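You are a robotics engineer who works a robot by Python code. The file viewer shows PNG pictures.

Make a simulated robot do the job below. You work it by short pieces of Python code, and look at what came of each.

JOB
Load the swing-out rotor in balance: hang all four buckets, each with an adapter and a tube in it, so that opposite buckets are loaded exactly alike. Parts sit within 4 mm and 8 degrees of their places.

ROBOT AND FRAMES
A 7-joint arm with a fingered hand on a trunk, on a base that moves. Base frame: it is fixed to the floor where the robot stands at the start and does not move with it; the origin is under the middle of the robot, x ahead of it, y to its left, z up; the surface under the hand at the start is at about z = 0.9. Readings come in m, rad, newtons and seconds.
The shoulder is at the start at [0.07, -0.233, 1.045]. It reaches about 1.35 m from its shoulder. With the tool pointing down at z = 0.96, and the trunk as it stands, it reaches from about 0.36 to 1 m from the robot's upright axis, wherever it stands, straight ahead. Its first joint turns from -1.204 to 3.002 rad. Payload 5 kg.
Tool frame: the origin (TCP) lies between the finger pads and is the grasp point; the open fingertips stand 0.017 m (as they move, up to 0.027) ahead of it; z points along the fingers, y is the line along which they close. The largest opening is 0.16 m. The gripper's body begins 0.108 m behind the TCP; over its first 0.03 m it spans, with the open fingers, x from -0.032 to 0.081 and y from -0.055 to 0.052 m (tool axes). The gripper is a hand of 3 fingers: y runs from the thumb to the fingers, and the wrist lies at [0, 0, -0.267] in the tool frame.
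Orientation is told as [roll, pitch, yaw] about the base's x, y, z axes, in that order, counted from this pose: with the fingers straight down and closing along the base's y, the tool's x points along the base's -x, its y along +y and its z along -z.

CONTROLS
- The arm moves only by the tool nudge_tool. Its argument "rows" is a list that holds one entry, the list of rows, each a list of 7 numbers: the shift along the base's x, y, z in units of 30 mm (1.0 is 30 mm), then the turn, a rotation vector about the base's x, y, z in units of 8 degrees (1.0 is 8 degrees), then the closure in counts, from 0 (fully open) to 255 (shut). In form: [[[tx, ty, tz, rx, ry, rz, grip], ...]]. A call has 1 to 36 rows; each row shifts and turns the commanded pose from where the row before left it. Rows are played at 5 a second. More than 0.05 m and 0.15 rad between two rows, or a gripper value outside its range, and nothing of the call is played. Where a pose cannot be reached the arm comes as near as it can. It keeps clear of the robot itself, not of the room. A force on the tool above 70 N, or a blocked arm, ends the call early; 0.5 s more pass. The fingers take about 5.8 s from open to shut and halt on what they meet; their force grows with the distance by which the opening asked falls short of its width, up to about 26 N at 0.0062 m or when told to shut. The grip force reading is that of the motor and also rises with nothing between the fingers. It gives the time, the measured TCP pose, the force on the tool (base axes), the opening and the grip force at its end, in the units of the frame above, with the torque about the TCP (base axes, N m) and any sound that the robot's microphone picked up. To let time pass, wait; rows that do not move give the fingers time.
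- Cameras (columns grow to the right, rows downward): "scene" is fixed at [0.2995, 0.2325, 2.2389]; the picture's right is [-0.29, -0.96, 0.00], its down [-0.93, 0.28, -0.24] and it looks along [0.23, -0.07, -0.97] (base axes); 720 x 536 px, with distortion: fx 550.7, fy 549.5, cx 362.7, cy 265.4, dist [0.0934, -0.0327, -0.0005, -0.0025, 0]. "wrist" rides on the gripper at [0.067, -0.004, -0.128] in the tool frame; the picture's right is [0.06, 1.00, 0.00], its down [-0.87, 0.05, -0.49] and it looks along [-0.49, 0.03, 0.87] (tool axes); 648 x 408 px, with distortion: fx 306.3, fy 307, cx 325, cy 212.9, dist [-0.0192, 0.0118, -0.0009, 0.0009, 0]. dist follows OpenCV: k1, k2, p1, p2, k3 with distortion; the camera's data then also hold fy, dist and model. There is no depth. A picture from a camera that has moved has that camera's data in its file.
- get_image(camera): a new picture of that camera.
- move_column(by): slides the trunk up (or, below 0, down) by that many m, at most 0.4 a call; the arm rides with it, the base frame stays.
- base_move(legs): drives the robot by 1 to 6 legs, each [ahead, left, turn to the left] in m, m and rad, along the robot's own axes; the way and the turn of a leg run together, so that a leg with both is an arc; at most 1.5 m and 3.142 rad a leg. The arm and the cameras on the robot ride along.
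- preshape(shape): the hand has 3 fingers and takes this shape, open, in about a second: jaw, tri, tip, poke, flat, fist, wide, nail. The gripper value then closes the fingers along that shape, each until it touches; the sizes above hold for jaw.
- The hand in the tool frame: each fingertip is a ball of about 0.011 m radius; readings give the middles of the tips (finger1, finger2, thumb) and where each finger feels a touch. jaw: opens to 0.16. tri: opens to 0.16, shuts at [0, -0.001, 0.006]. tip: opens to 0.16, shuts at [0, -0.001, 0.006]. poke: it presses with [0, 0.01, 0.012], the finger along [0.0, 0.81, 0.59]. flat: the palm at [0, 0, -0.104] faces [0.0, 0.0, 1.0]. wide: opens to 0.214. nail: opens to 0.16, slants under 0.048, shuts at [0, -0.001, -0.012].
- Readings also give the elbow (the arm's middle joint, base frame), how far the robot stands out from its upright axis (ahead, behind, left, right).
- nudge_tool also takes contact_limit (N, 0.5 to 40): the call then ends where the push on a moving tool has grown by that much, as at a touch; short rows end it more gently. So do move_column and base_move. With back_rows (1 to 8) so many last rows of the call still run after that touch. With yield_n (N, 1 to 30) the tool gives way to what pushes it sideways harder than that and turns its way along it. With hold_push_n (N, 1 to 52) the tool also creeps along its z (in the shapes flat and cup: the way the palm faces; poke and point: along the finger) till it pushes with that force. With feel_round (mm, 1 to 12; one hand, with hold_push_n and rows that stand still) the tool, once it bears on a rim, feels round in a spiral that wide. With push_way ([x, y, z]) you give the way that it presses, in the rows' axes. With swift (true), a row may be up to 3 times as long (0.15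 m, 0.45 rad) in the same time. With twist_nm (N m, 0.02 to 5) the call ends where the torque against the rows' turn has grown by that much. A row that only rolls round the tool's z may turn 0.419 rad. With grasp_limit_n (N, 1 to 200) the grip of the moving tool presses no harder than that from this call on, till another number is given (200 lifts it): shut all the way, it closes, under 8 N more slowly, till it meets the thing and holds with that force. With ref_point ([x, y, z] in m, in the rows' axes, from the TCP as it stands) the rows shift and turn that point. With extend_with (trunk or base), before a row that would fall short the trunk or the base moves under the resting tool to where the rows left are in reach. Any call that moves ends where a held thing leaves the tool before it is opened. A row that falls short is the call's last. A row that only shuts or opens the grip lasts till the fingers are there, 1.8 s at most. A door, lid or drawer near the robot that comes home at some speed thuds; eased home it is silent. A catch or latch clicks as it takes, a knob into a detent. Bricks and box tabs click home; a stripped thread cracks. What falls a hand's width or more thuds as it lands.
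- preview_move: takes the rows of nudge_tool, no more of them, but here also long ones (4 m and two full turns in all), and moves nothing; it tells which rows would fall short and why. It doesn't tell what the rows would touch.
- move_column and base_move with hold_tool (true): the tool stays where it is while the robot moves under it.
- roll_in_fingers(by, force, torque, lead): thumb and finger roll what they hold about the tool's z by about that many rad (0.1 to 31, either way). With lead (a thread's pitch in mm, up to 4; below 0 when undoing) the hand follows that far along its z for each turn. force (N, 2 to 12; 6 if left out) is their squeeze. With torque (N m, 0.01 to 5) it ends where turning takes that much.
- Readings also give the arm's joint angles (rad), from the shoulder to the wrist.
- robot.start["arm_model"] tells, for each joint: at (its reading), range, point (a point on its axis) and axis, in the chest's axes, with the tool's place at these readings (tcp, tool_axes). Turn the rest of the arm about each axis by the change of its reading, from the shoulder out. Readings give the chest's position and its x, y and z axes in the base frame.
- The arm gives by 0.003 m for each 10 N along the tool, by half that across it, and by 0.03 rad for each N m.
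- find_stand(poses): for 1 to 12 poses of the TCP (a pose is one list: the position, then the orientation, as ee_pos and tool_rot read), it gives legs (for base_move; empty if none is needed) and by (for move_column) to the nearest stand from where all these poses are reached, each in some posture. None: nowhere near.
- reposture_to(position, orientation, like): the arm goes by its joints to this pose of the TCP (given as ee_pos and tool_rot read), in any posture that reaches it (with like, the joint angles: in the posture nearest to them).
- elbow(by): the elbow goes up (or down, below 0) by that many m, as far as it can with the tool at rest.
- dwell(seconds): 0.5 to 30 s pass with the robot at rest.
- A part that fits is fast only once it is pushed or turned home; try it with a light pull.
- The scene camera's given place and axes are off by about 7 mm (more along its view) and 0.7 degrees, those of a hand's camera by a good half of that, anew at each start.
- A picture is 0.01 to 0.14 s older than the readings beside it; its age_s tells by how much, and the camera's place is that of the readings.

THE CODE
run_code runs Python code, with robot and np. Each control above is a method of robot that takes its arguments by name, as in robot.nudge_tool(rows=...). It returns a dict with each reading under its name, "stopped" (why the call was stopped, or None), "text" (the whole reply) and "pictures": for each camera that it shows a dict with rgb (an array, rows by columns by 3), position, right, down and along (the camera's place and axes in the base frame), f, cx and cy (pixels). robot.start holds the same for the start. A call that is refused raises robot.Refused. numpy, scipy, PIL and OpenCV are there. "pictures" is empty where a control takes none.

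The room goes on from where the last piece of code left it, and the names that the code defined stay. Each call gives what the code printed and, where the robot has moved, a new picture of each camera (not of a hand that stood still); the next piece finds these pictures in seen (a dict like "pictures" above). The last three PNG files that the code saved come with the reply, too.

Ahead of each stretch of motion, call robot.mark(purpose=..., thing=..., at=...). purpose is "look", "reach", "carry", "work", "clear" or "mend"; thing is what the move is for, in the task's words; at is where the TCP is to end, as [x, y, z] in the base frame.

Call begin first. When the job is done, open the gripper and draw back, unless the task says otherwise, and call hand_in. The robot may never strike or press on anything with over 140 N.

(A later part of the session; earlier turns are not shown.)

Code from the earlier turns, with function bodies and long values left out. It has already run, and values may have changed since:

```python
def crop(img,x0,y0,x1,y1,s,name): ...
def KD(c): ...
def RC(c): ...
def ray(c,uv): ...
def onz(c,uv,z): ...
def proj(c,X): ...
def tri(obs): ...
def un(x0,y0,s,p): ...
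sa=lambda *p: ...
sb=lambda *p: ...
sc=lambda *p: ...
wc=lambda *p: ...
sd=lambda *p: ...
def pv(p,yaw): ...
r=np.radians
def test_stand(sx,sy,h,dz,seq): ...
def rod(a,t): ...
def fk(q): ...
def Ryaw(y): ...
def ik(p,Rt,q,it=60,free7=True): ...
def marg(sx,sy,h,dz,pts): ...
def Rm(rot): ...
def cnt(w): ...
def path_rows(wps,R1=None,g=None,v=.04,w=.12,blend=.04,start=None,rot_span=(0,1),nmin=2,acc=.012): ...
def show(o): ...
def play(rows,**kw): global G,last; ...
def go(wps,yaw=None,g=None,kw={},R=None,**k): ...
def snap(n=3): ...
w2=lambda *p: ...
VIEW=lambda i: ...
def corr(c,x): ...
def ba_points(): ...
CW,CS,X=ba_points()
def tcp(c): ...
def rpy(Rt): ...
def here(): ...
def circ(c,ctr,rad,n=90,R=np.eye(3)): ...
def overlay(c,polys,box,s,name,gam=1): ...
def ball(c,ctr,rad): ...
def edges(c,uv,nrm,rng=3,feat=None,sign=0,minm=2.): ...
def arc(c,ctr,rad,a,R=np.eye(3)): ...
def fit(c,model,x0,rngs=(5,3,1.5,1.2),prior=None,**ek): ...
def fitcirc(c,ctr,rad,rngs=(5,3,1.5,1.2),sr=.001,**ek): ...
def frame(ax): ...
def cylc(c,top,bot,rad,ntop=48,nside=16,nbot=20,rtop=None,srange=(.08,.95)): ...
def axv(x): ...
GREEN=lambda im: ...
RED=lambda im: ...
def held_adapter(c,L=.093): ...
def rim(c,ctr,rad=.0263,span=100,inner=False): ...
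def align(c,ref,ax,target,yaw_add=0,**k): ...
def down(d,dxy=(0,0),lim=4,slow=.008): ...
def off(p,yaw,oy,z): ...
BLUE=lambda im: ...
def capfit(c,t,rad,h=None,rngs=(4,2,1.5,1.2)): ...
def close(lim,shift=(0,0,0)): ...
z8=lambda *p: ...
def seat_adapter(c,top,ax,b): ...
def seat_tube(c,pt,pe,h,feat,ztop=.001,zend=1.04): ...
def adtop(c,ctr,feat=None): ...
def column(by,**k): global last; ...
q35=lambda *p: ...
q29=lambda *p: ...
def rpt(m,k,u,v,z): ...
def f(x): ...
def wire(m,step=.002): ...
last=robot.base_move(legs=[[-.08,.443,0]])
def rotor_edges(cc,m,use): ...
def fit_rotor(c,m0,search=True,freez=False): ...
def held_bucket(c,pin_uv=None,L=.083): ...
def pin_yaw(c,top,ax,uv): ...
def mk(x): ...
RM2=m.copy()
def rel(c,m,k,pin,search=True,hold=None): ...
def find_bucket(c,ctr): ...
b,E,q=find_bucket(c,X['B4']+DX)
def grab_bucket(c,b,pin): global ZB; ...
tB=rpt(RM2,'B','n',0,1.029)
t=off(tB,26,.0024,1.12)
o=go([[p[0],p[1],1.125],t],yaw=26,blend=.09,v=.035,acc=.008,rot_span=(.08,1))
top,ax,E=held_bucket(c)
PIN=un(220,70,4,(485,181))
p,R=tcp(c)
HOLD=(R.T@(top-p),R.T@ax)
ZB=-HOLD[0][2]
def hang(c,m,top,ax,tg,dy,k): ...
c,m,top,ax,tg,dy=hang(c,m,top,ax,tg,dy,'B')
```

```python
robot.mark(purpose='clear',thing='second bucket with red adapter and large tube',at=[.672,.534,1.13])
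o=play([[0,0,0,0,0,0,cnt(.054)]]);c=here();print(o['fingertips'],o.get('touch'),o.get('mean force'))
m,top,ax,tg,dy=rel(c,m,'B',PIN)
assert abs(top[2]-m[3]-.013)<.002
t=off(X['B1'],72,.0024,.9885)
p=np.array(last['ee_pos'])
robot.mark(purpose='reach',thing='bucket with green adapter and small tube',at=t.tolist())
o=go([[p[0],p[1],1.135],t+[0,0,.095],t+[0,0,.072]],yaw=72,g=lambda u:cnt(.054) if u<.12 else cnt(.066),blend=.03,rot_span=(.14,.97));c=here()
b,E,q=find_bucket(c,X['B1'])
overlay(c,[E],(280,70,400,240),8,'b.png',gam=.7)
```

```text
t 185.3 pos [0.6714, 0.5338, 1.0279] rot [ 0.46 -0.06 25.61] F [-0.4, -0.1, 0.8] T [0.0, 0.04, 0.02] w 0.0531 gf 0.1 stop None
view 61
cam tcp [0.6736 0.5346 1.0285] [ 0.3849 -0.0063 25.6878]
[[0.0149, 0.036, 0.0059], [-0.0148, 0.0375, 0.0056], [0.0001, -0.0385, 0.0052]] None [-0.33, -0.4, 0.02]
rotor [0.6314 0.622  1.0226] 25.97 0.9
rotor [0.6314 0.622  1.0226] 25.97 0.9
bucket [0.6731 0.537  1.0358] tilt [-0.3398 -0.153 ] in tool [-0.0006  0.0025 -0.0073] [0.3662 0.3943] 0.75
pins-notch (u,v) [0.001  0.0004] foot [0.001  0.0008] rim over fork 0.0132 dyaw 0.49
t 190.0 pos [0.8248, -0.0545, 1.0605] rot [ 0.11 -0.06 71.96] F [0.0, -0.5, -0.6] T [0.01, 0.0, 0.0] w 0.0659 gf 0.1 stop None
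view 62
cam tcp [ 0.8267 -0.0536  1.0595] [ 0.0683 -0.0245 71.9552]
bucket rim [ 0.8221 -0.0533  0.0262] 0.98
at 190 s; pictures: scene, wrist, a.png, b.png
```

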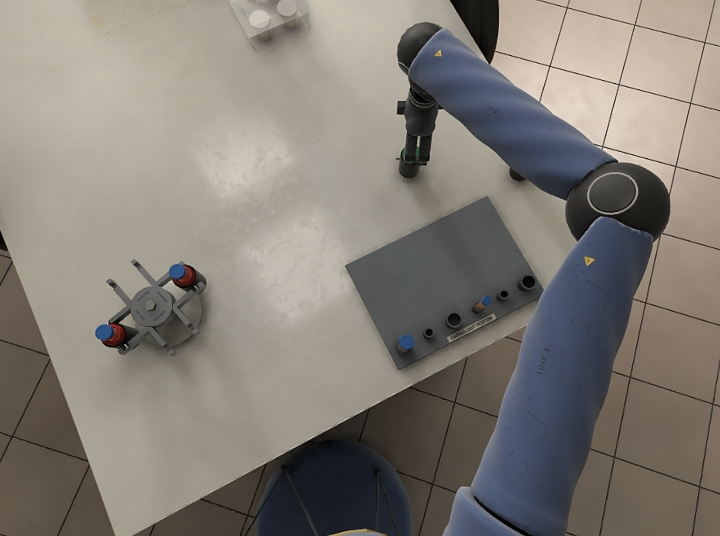

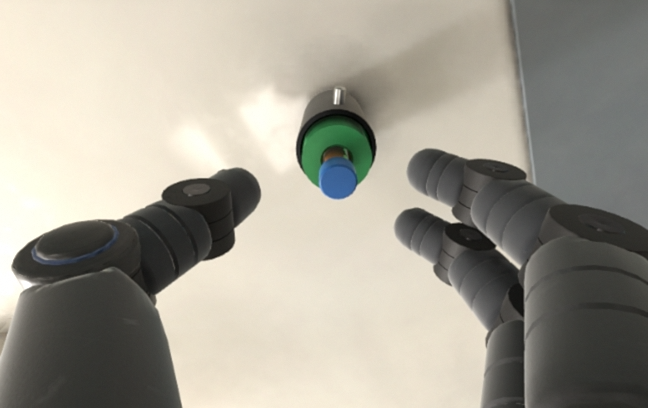

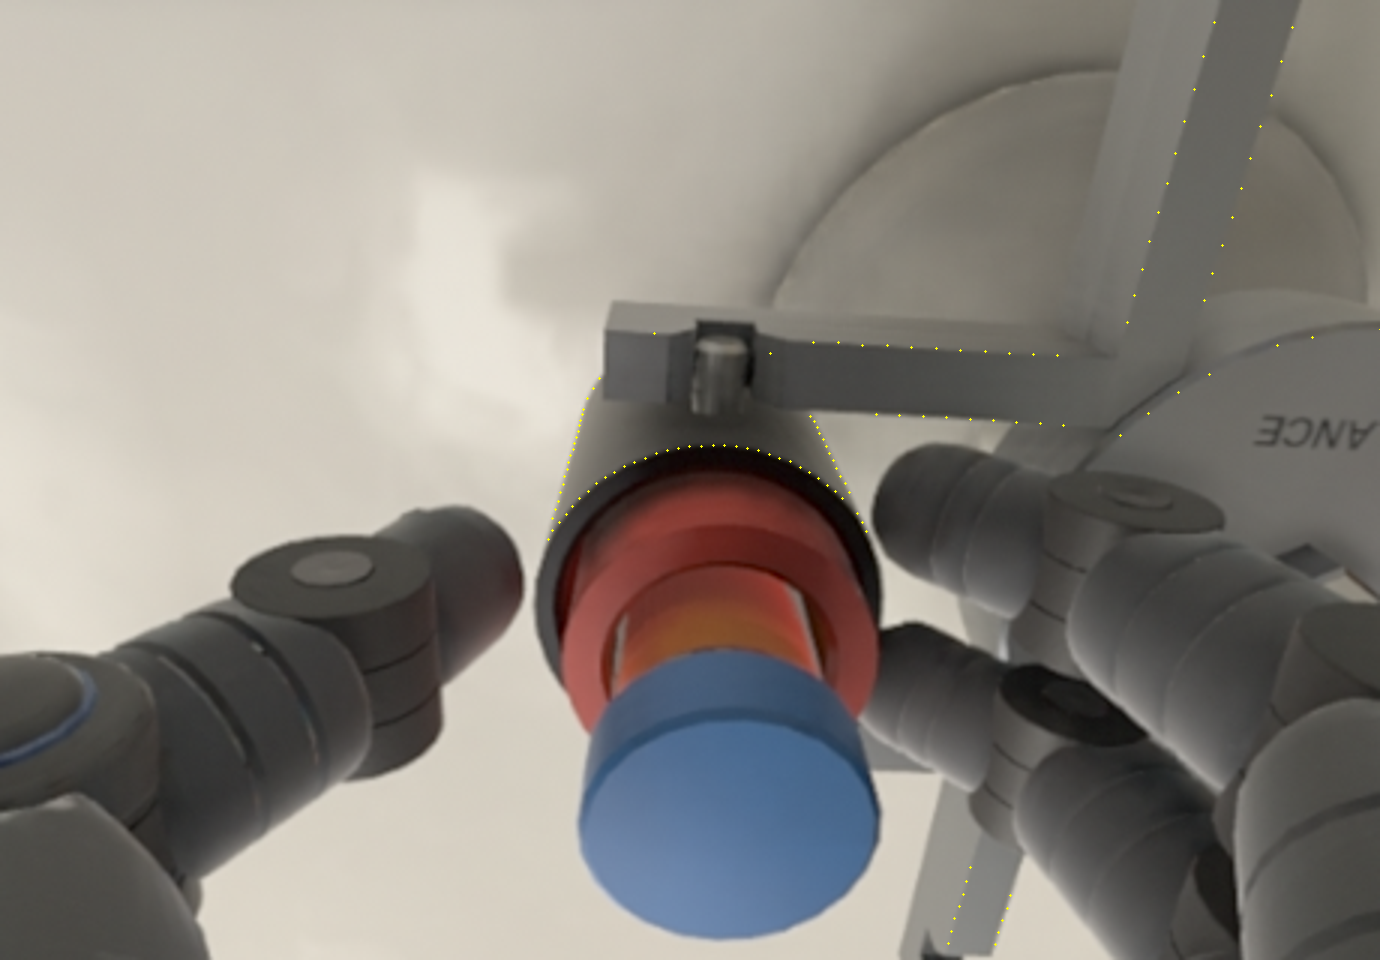

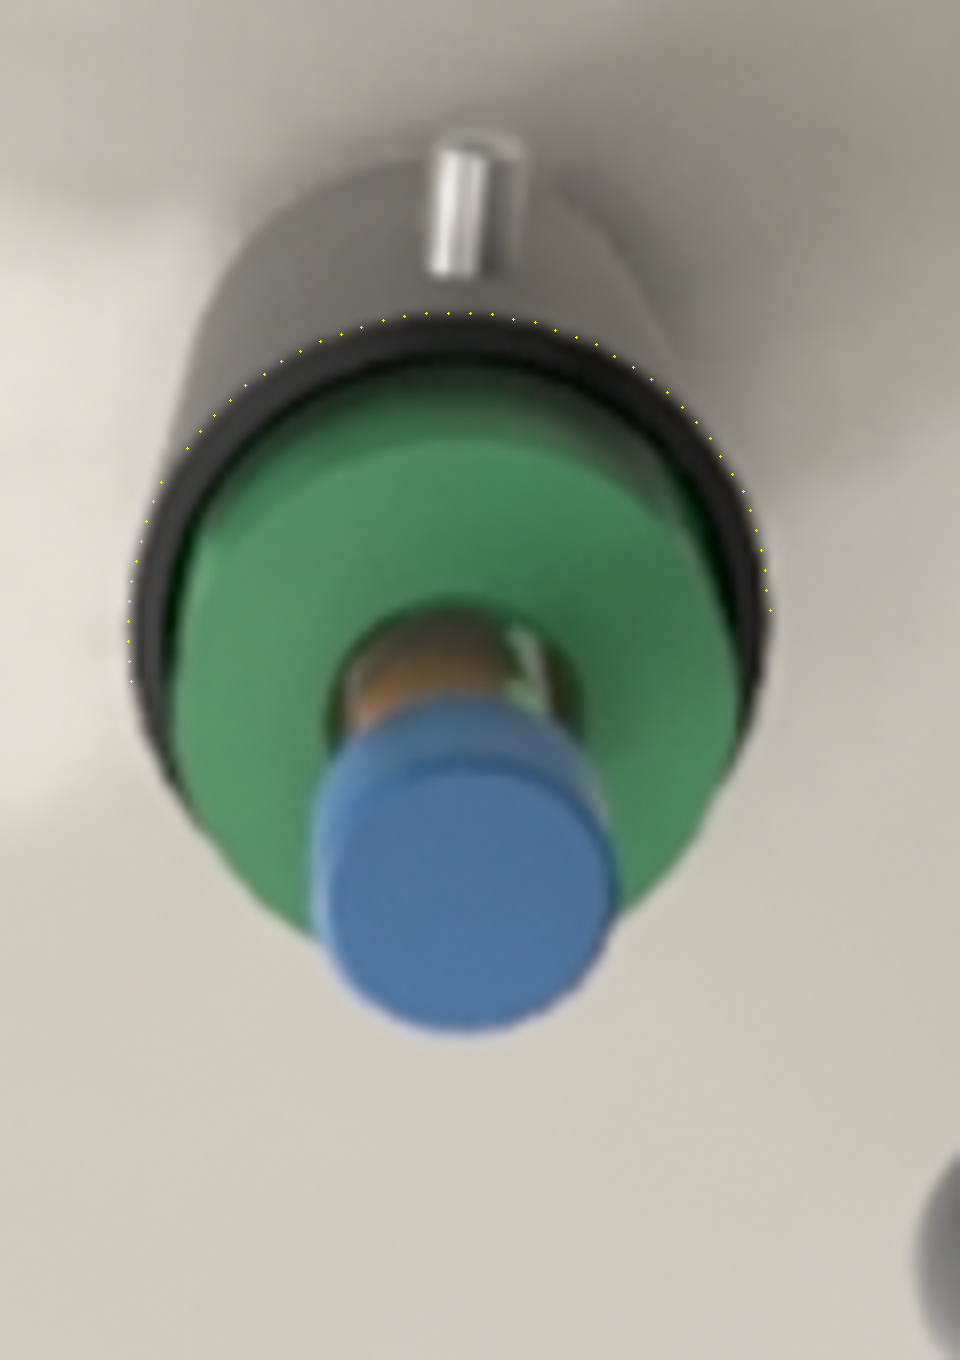

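```python
grab_bucket(c,b,z8(480,148))
RM2[:3]=[.6304,.622,r(25.96)]
tA=rpt(RM2,'A','n',0,1.029)
robot.mark(purpose='carry',thing='bucket with green adapter and small tube',at=tA.tolist())
p=np.array(last['ee_pos']);t=off(tA,116,.0026,1.121)
o=go([[p[0],p[1],1.11],[.775,.57,1.135],t],yaw=116,blend=[.09,.1],v=.035,acc=.008,rot_span=(.06,1));c=here();print(o['joint angles'])
top,ax,E=held_bucket(c);p,R=tcp(c);HOLD=(R.T@(top-p),R.T@ax);ZB=-HOLD[0][2]
m,top,ax,tg,dy=rel(c,RM2,'A',PIN,hold=HOLD)
overlay(c,[E,PIN],(220,70,450,330),4,'b.png',gam=.6)
```

```text
pin yaw 71.37821261953586 0.03554916432895825
t 192.3 pos [0.8221, -0.0579, 0.9912] rot [-0.11  0.   71.39] F [0.9, -0.8, -0.4] T [0.02, -0.02, -0.02] w 0.0659 gf 0.1 stop None
view 63
cam tcp [ 0.823  -0.0567  0.9902] [-0.0886 -0.0351 71.4825]
bucket [ 0.8213 -0.0545  0.9943] tilt [-0.1921 -0.5308] in tool [-0.0015  0.0023 -0.0041] [ 0.5292 -0.075 ] 0.78
t 193.9 pos [0.8214, -0.0552, 0.9888] rot [-0.06  0.   71.39] F [0.5, -0.8, 0.3] T [-0.02, 0.01, 0.0] w 0.0455 gf 20.4 stop None
[[0.015, 0.0319, 0.0058], [-0.0151, 0.0337, 0.0051], [-0.0001, -0.0344, 0.0038]] [[0.011, 0.0246, 0.0054], [-0.0132, 0.0264, 0.0066], [-0.0023, -0.0246, 0.0042]] [0.1, 0.3, 0.02]
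t 200.5 pos [0.7206, 0.6634, 1.1209] rot [  0.    -0.11 115.68] F [-0.6, 0.1, -4.0] T [0.0, 0.01, -0.02] w 0.0453 gf 19.5 stop None
view 64
cam tcp [0.7192 0.6637 1.1212] [ -0.1416  -0.2977 115.7531]
[1.794, -0.061, -1.953, 1.333, -1.23, 0.304, -0.616]
bucket [0.7173 0.6632 1.1282] tilt [-0.1396 -0.4532] in tool [-0.0004  0.0019 -0.007 ] [0.0499 0.181 ] 0.98
rotor [0.6311 0.6218 1.0234] 25.97 0.93
rotor [0.6311 0.6218 1.0234] 25.97 0.93
bucket [0.7173 0.6632 1.1283] tilt [-0.1339 -0.4645] in tool [-0.0004  0.0019 -0.0071] [0.0625 0.1808] 0.98
pins-notch (u,v) [ 0.002  -0.0005] foot [ 0.0024 -0.0001] rim over fork 0.1048 dyaw 1.25
at 201 s; pictures: scene, wrist, a.png, b.png
```

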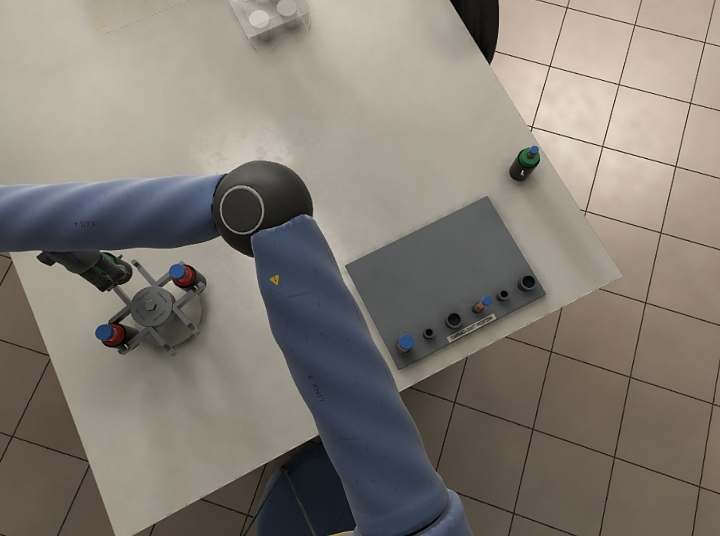

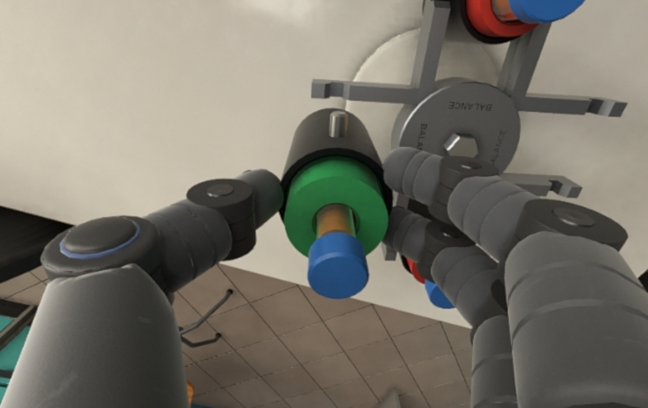

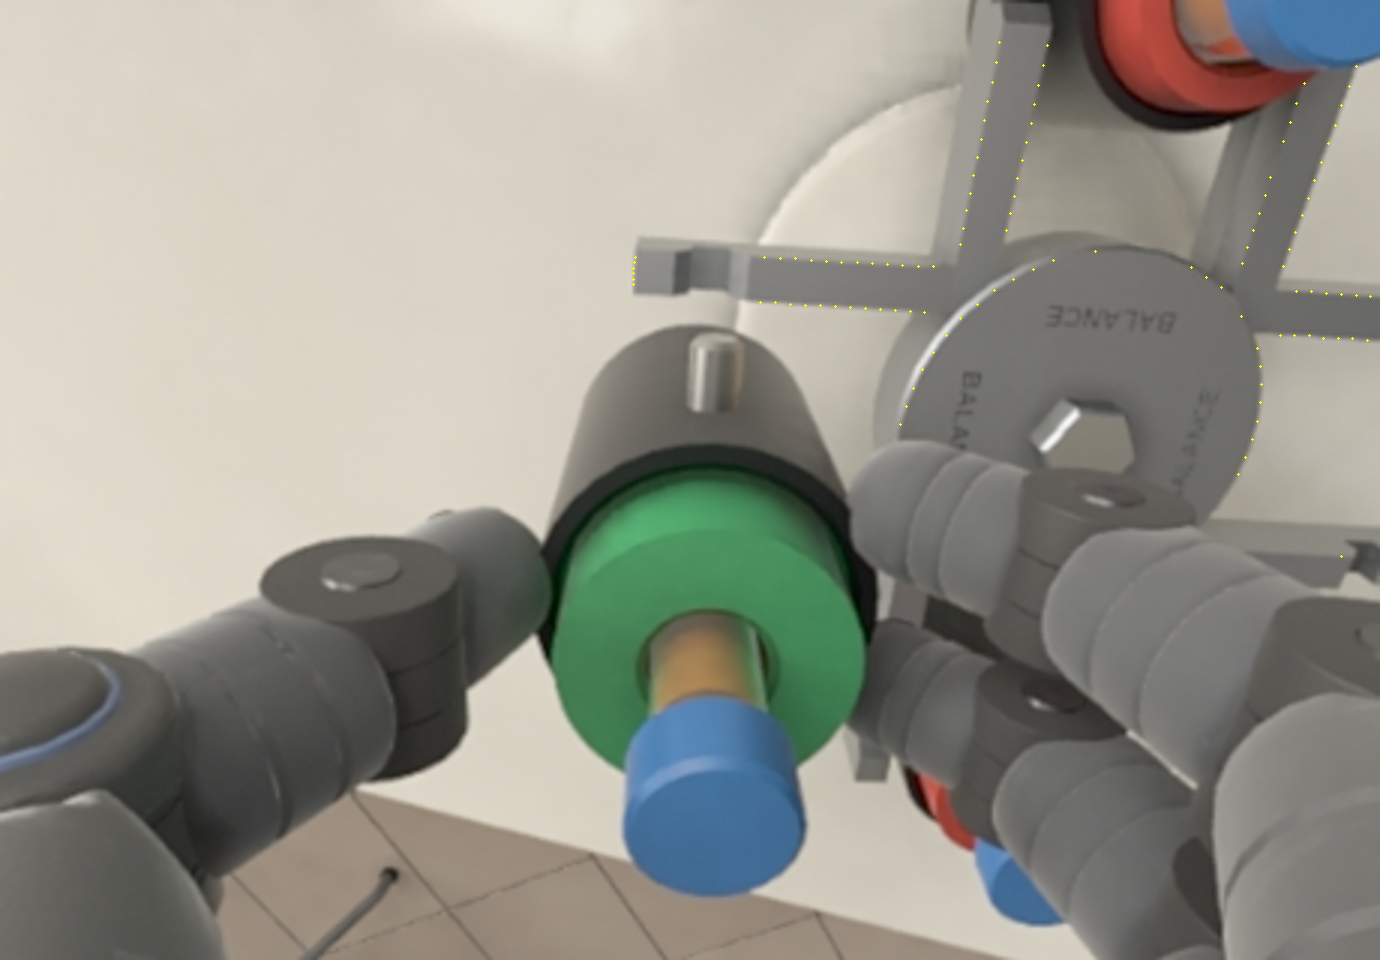

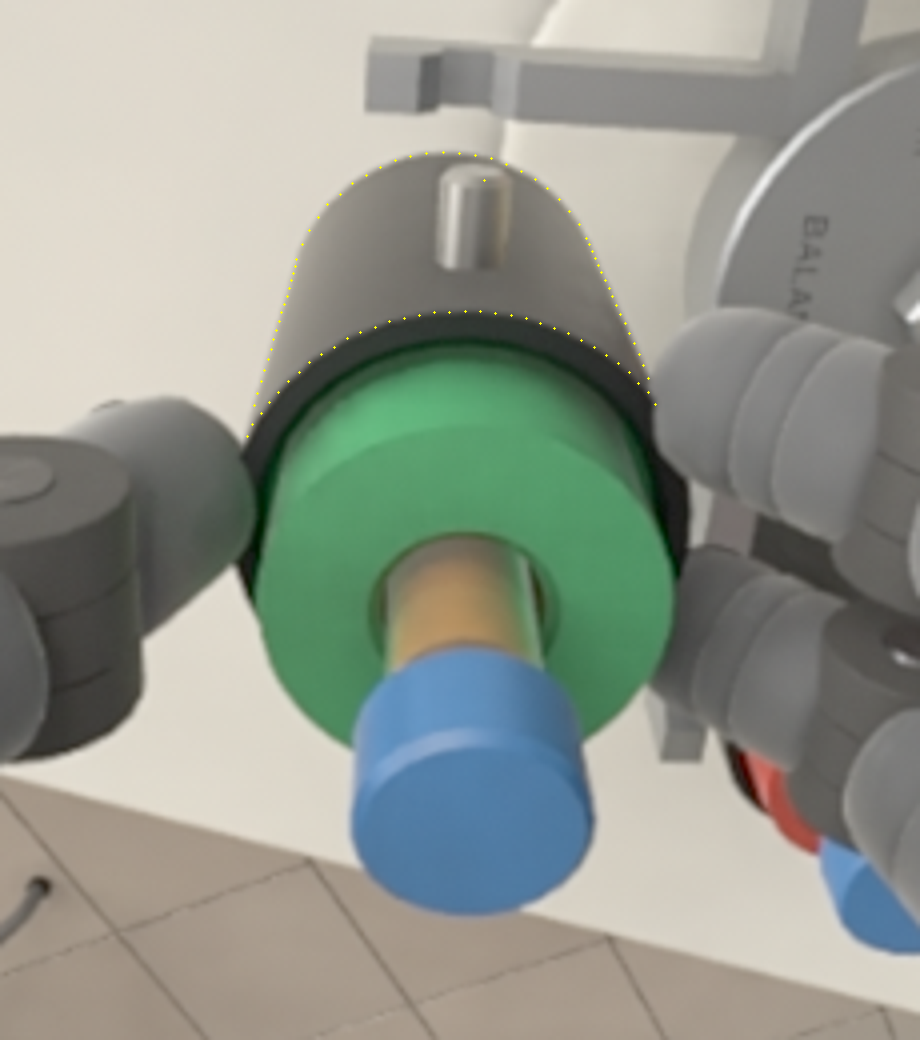

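```python
PIN=un(220,70,4,(477,180))
m,top,ax,tg,dy=rel(c,m,'A',PIN,False,hold=HOLD)
c,m,top,ax,tg,dy=hang(c,m,top,ax,tg,dy,'A')
```

```text
rotor [0.6311 0.6218 1.0234] 25.97 0.93
rotor [0.6311 0.6218 1.0234] 25.97 0.93
bucket [0.7173 0.6632 1.1283] tilt [-0.1339 -0.4645] in tool [-0.0004  0.0019 -0.0071] [0.0625 0.1808] 0.98
pins-notch (u,v) [ 0.002  -0.0005] foot [ 0.0024 -0.0001] rim over fork 0.1048 dyaw -0.22
t 201.5 pos [0.7164, 0.6624, 1.1034] rot [  0.4    0.17 115.74] F [0.7, 0.3, -3.0] T [0.0, -0.04, -0.01] w 0.0453 gf 20.6 stop None
view 65
cam tcp [0.7171 0.6641 1.103 ] [  0.3671   0.0941 115.7194]
rotor [0.6322 0.6228 1.0236] 25.92 0.94
rotor [0.6322 0.6228 1.0236] 25.92 0.94
bucket [0.7153 0.6637 1.1101] tilt [0.1801 0.1027] in tool [-0.0004  0.0019 -0.0071] [0.0797 0.1603] 0.98
pins-notch (u,v) [-0.0012  0.0004] foot [-0.0014  0.0004] rim over fork 0.0864 dyaw -0.23
t 204.7 pos [0.718, 0.6635, 1.0429] rot [  0.46   0.11 115.68] F [0.4, -0.2, -3.4] T [-0.01, -0.05, 0.01] w 0.0453 gf 19.9 stop None
view 66
cam tcp [0.7174 0.6634 1.0437] [  0.3376   0.2039 115.7206]
rotor [0.6314 0.6215 1.0236] 25.9 0.85
rotor [0.6314 0.6215 1.0236] 25.9 0.85
bucket [0.7155 0.663  1.0505] tilt [-0.0172  0.2197] in tool [-0.0005  0.0019 -0.0068] [-0.0015  0.2578] 0.8
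pins-notch (u,v) [0.     0.0006] foot [-0.0002  0.0004] rim over fork 0.0271 dyaw -0.26
t 206.8 pos [0.7179, 0.6615, 1.0291] rot [  0.46   0.   115.68] F [0.1, 0.4, -2.6] T [0.0, 0.04, -0.01] w 0.0452 gf 19.3 stop stopped in row 8: the force on the tool changed by as much as was asked; the commanded pose now lies on the row's line, as far along as the tool got
view 67
cam tcp [0.7167 0.6636 1.0294] [  0.3282  -0.1017 115.7411]
[[0.015, 0.0319, 0.0058], [-0.0151, 0.0337, 0.0051], [-0.0001, -0.0344, 0.0038]] [[0.0104, 0.0255, 0.0058], [-0.0127, 0.0262, 0.0063], [-0.002, -0.0258, 0.0044]]
rotor [0.6303 0.6227 1.023 ] 26.05 0.83
rotor [0.6303 0.6227 1.0231] 26.05 0.83
bucket [0.7148 0.6633 1.0359] tilt [ 0.2458 -0.2256] in tool [-0.0006  0.0019 -0.0064] [0.2082 0.2047] 0.75
pins-notch (u,v) [-0.     -0.0007] foot [-0.0002 -0.0005] rim over fork 0.0134 dyaw -0.13
at 207 s; pictures: scene, wrist, a.png
```

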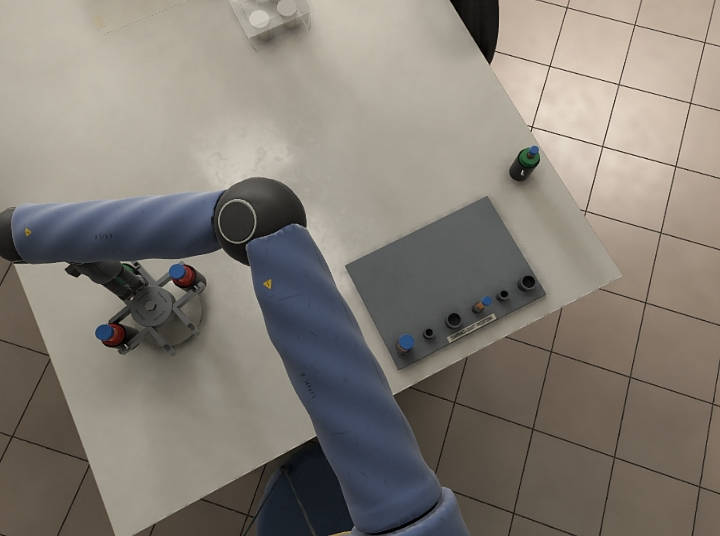

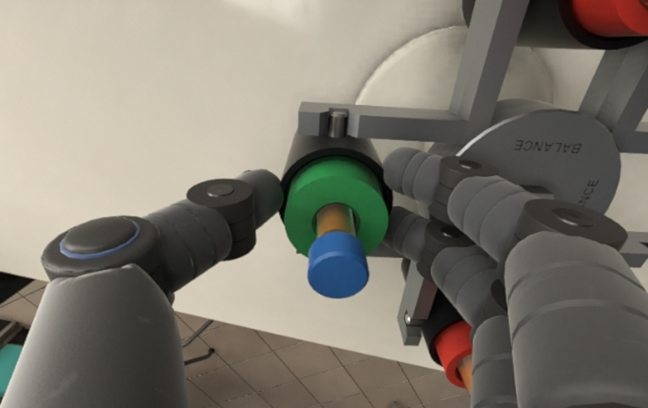

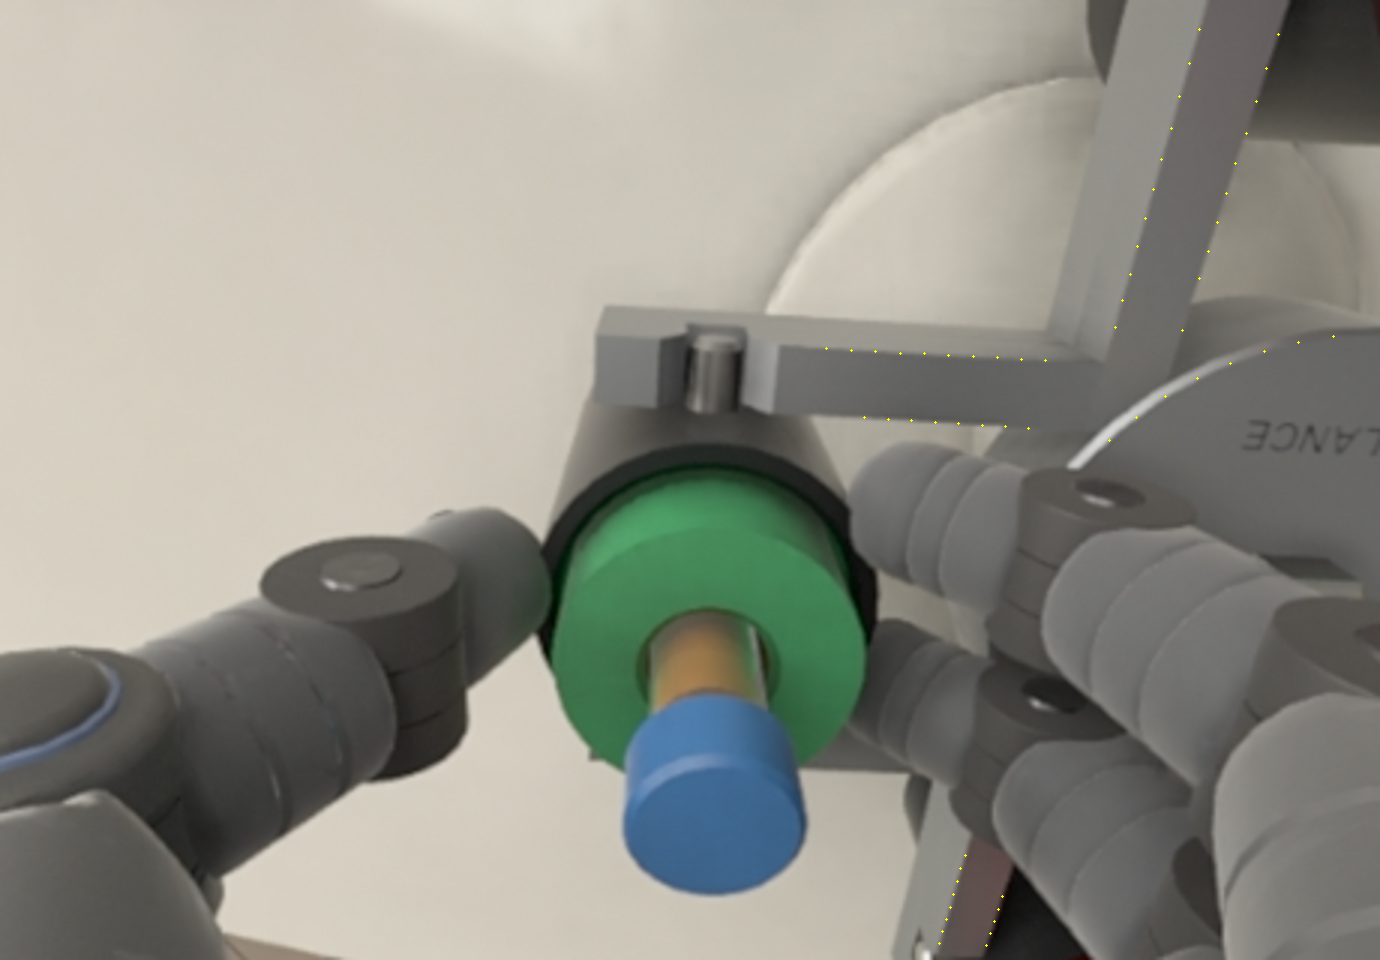

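```python
robot.mark(purpose='clear',thing='bucket with green adapter and small tube',at=[.718,.662,1.13])
o=play([[0,0,0,0,0,0,cnt(.054)]]);c=here();print(o['fingertips'],o.get('touch'),o.get('mean force'))
m,top,ax,tg,dy=rel(c,m,'A',PIN)
assert abs(top[2]-m[3]-.013)<.002
t=off(X['B3'],142,.0024,.9885)
p=np.array(last['ee_pos'])
robot.mark(purpose='reach',thing='second bucket with green adapter and small tube',at=t.tolist())
o=go([[p[0],p[1],1.138],t+[0,0,.095],t+[0,0,.072]],yaw=142,g=lambda u:cnt(.054) if u<.08 else cnt(.066),blend=.03,rot_span=(.1,.97));c=here();print(o['joint angles'])
b,E,q=find_bucket(c,X['B3'])
overlay(c,[E],(280,70,400,240),8,'b.png',gam=.7)
```

```text
t 208.0 pos [0.7179, 0.6616, 1.029] rot [  0.29   0.06 115.68] F [0.7, -0.2, 0.3] T [0.01, -0.02, 0.01] w 0.0531 gf 0.0 stop None
view 68
cam tcp [0.7167 0.6637 1.0293] [  0.3078  -0.0665 115.7373]
[[0.0145, 0.0376, 0.0066], [-0.0148, 0.0373, 0.0067], [-0.0002, -0.0377, 0.0052]] None [-0.08, -0.29, 0.03]
rotor [0.6303 0.6227 1.023 ] 26.05 0.83
rotor [0.6303 0.6227 1.0231] 26.05 0.83
bucket [0.7147 0.6636 1.0361] tilt [ 0.2243 -0.5713] in tool [-0.0008  0.0018 -0.0068] [0.5455 0.3539] 0.72
pins-notch (u,v) [ 0.0001 -0.0001] foot [0.0002 0.0006] rim over fork 0.013 dyaw 0.15
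t 215.2 pos [0.7288, -0.321, 1.0604] rot [ -0.23   0.06 142.15] F [0.3, 0.6, 0.2] T [-0.01, 0.02, 0.0] w 0.0658 gf 0.0 stop None
view 69
cam tcp [ 0.7288 -0.3212  1.0598] [ -0.2136   0.128  142.103 ]
[1.827, 1.0, -2.257, 1.091, -1.201, 0.328, -2.374]
bucket rim [ 0.7291 -0.3242  0.0263] 1.0
at 215 s; pictures: scene, wrist, a.png, b.png
```

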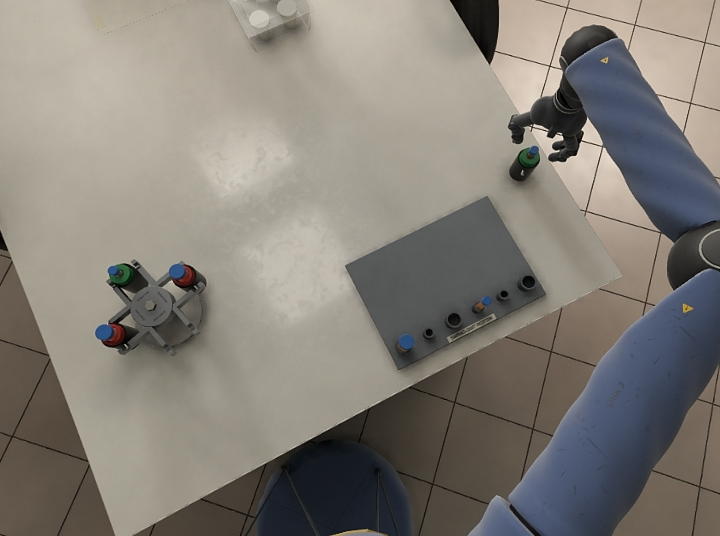

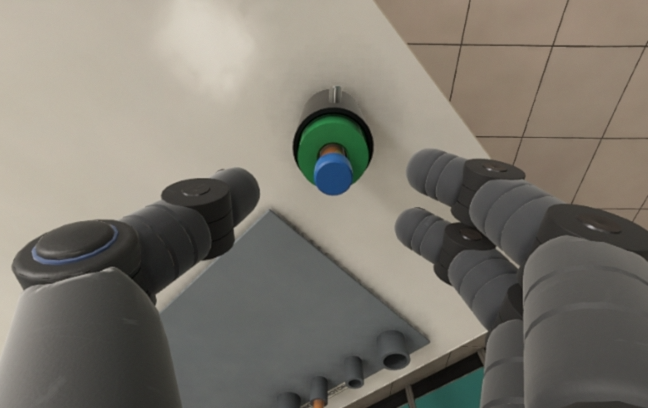

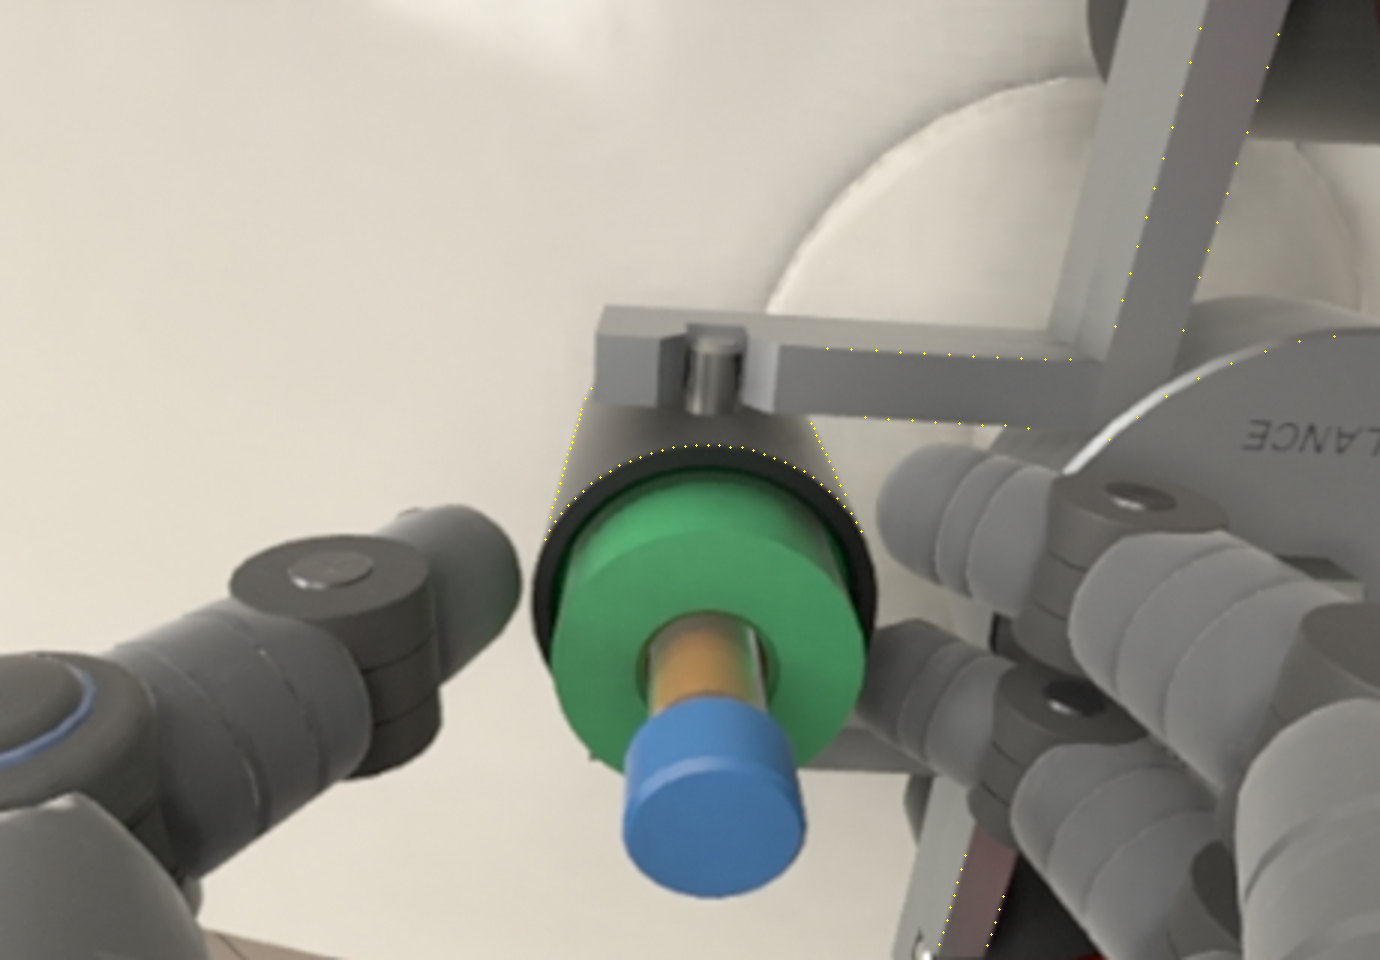

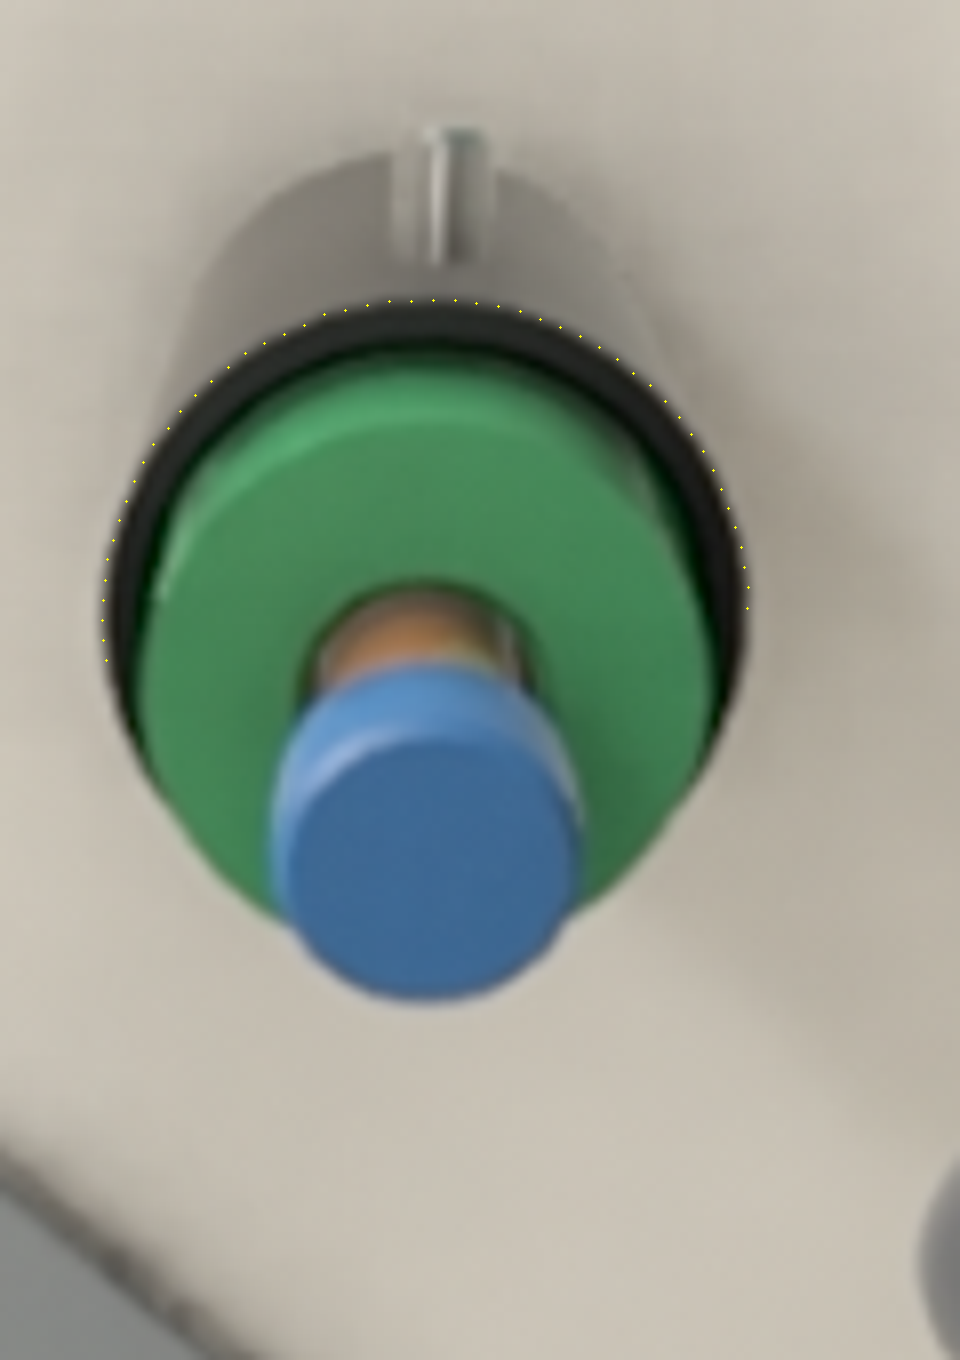

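```python
yw,_=pin_yaw(c,b,np.array([0,0,1.]),z8(447,135));print('pin yaw',yw,_)
o=go([off(b,yw,.0024,.989)],yaw=yw,start=tcp(c),v=.02,acc=.007);c=here()
p,R=tcp(c);ZB=.9944-p[2];top,ax,E=held_bucket(c);d=R.T@(top-p)-[-.0006,.0023,-.0055];assert np.abs(d).max()<.0045,d
o=close(20,R@d);assert .04<o['grip_width']<.05 and o['gripper_force']>12
ZB=.006
tC=rpt(RM2,'C','n',0,1.03)
robot.mark(purpose='carry',thing='second bucket with green adapter and small tube',at=tC.tolist())
p=np.array(last['ee_pos']);t=off(tC,116,.0024,1.122)
o=go([[p[0],p[1],1.12],t],yaw=116,blend=.1,v=.035,acc=.008,rot_span=(.06,1));c=here();print(o['joint angles'])
top,ax,E=held_bucket(c);p,R=tcp(c);HOLD=(R.T@(top-p),R.T@ax);ZB=-HOLD[0][2]
m,top,ax,tg,dy=rel(c,RM2,'C',PIN,hold=HOLD)
overlay(c,[E,PIN],(220,70,450,330),4,'b.png',gam=.6)
```

```text
pin yaw 142.91008976654084 0.035638693110492184
t 217.2 pos [0.731, -0.323, 0.9882] rot [  0.34   0.06 143.18] F [0.6, 0.7, 0.4] T [0.0, 0.01, -0.04] w 0.0658 gf 0.0 stop None
view 70
cam tcp [ 0.7324 -0.3225  0.9885] [  0.2942   0.0784 143.0431]
bucket [ 0.7301 -0.3249  0.9942] tilt [ 0.3579 -0.2376] in tool [-0.0003  0.0033 -0.0056] [0.5072 0.2689] 0.76
t 218.7 pos [0.7305, -0.3231, 0.9894] rot [  0.23  -0.06 142.84] F [0.4, -0.4, 0.0] T [0.0, 0.01, -0.03] w 0.0445 gf 20.1 stop None
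[[0.0148, 0.0322, 0.006], [-0.0145, 0.0346, 0.0061], [0.0003, -0.0332, 0.0052]] [[0.0106, 0.0241, 0.0057], [-0.0133, 0.0256, 0.0064], [-0.0017, -0.0251, 0.005]] [-0.06, -0.3, 0.26]
t 226.4 pos [0.5482, 0.5805, 1.1204] rot [  0.     0.   116.08] F [0.0, -0.3, -2.4] T [-0.01, 0.01, -0.01] w 0.0446 gf 19.7 stop None
view 71
cam tcp [0.5476 0.5801 1.1207] [ -0.002    0.0357 116.0857]
[1.848, 0.124, -1.923, 1.897, -1.187, 0.159, -0.274]
bucket [0.5456 0.5797 1.1268] tilt [-0.1386  0.228 ] in tool [-0.0006  0.002  -0.0061] [-0.2301  0.0222] 0.97
rotor [0.6292 0.6209 1.023 ] 25.95 0.88
rotor [0.6292 0.6209 1.023 ] 25.95 0.88
bucket [0.5456 0.5797 1.1268] tilt [-0.134   0.2215] in tool [-0.0005  0.002  -0.0062] [-0.2222  0.021 ] 0.97
pins-notch (u,v) [-0.0005  0.0005] foot [-0.0006  0.0008] rim over fork 0.1037 dyaw -0.8
at 226 s; pictures: scene, wrist, a.png, b.png
```

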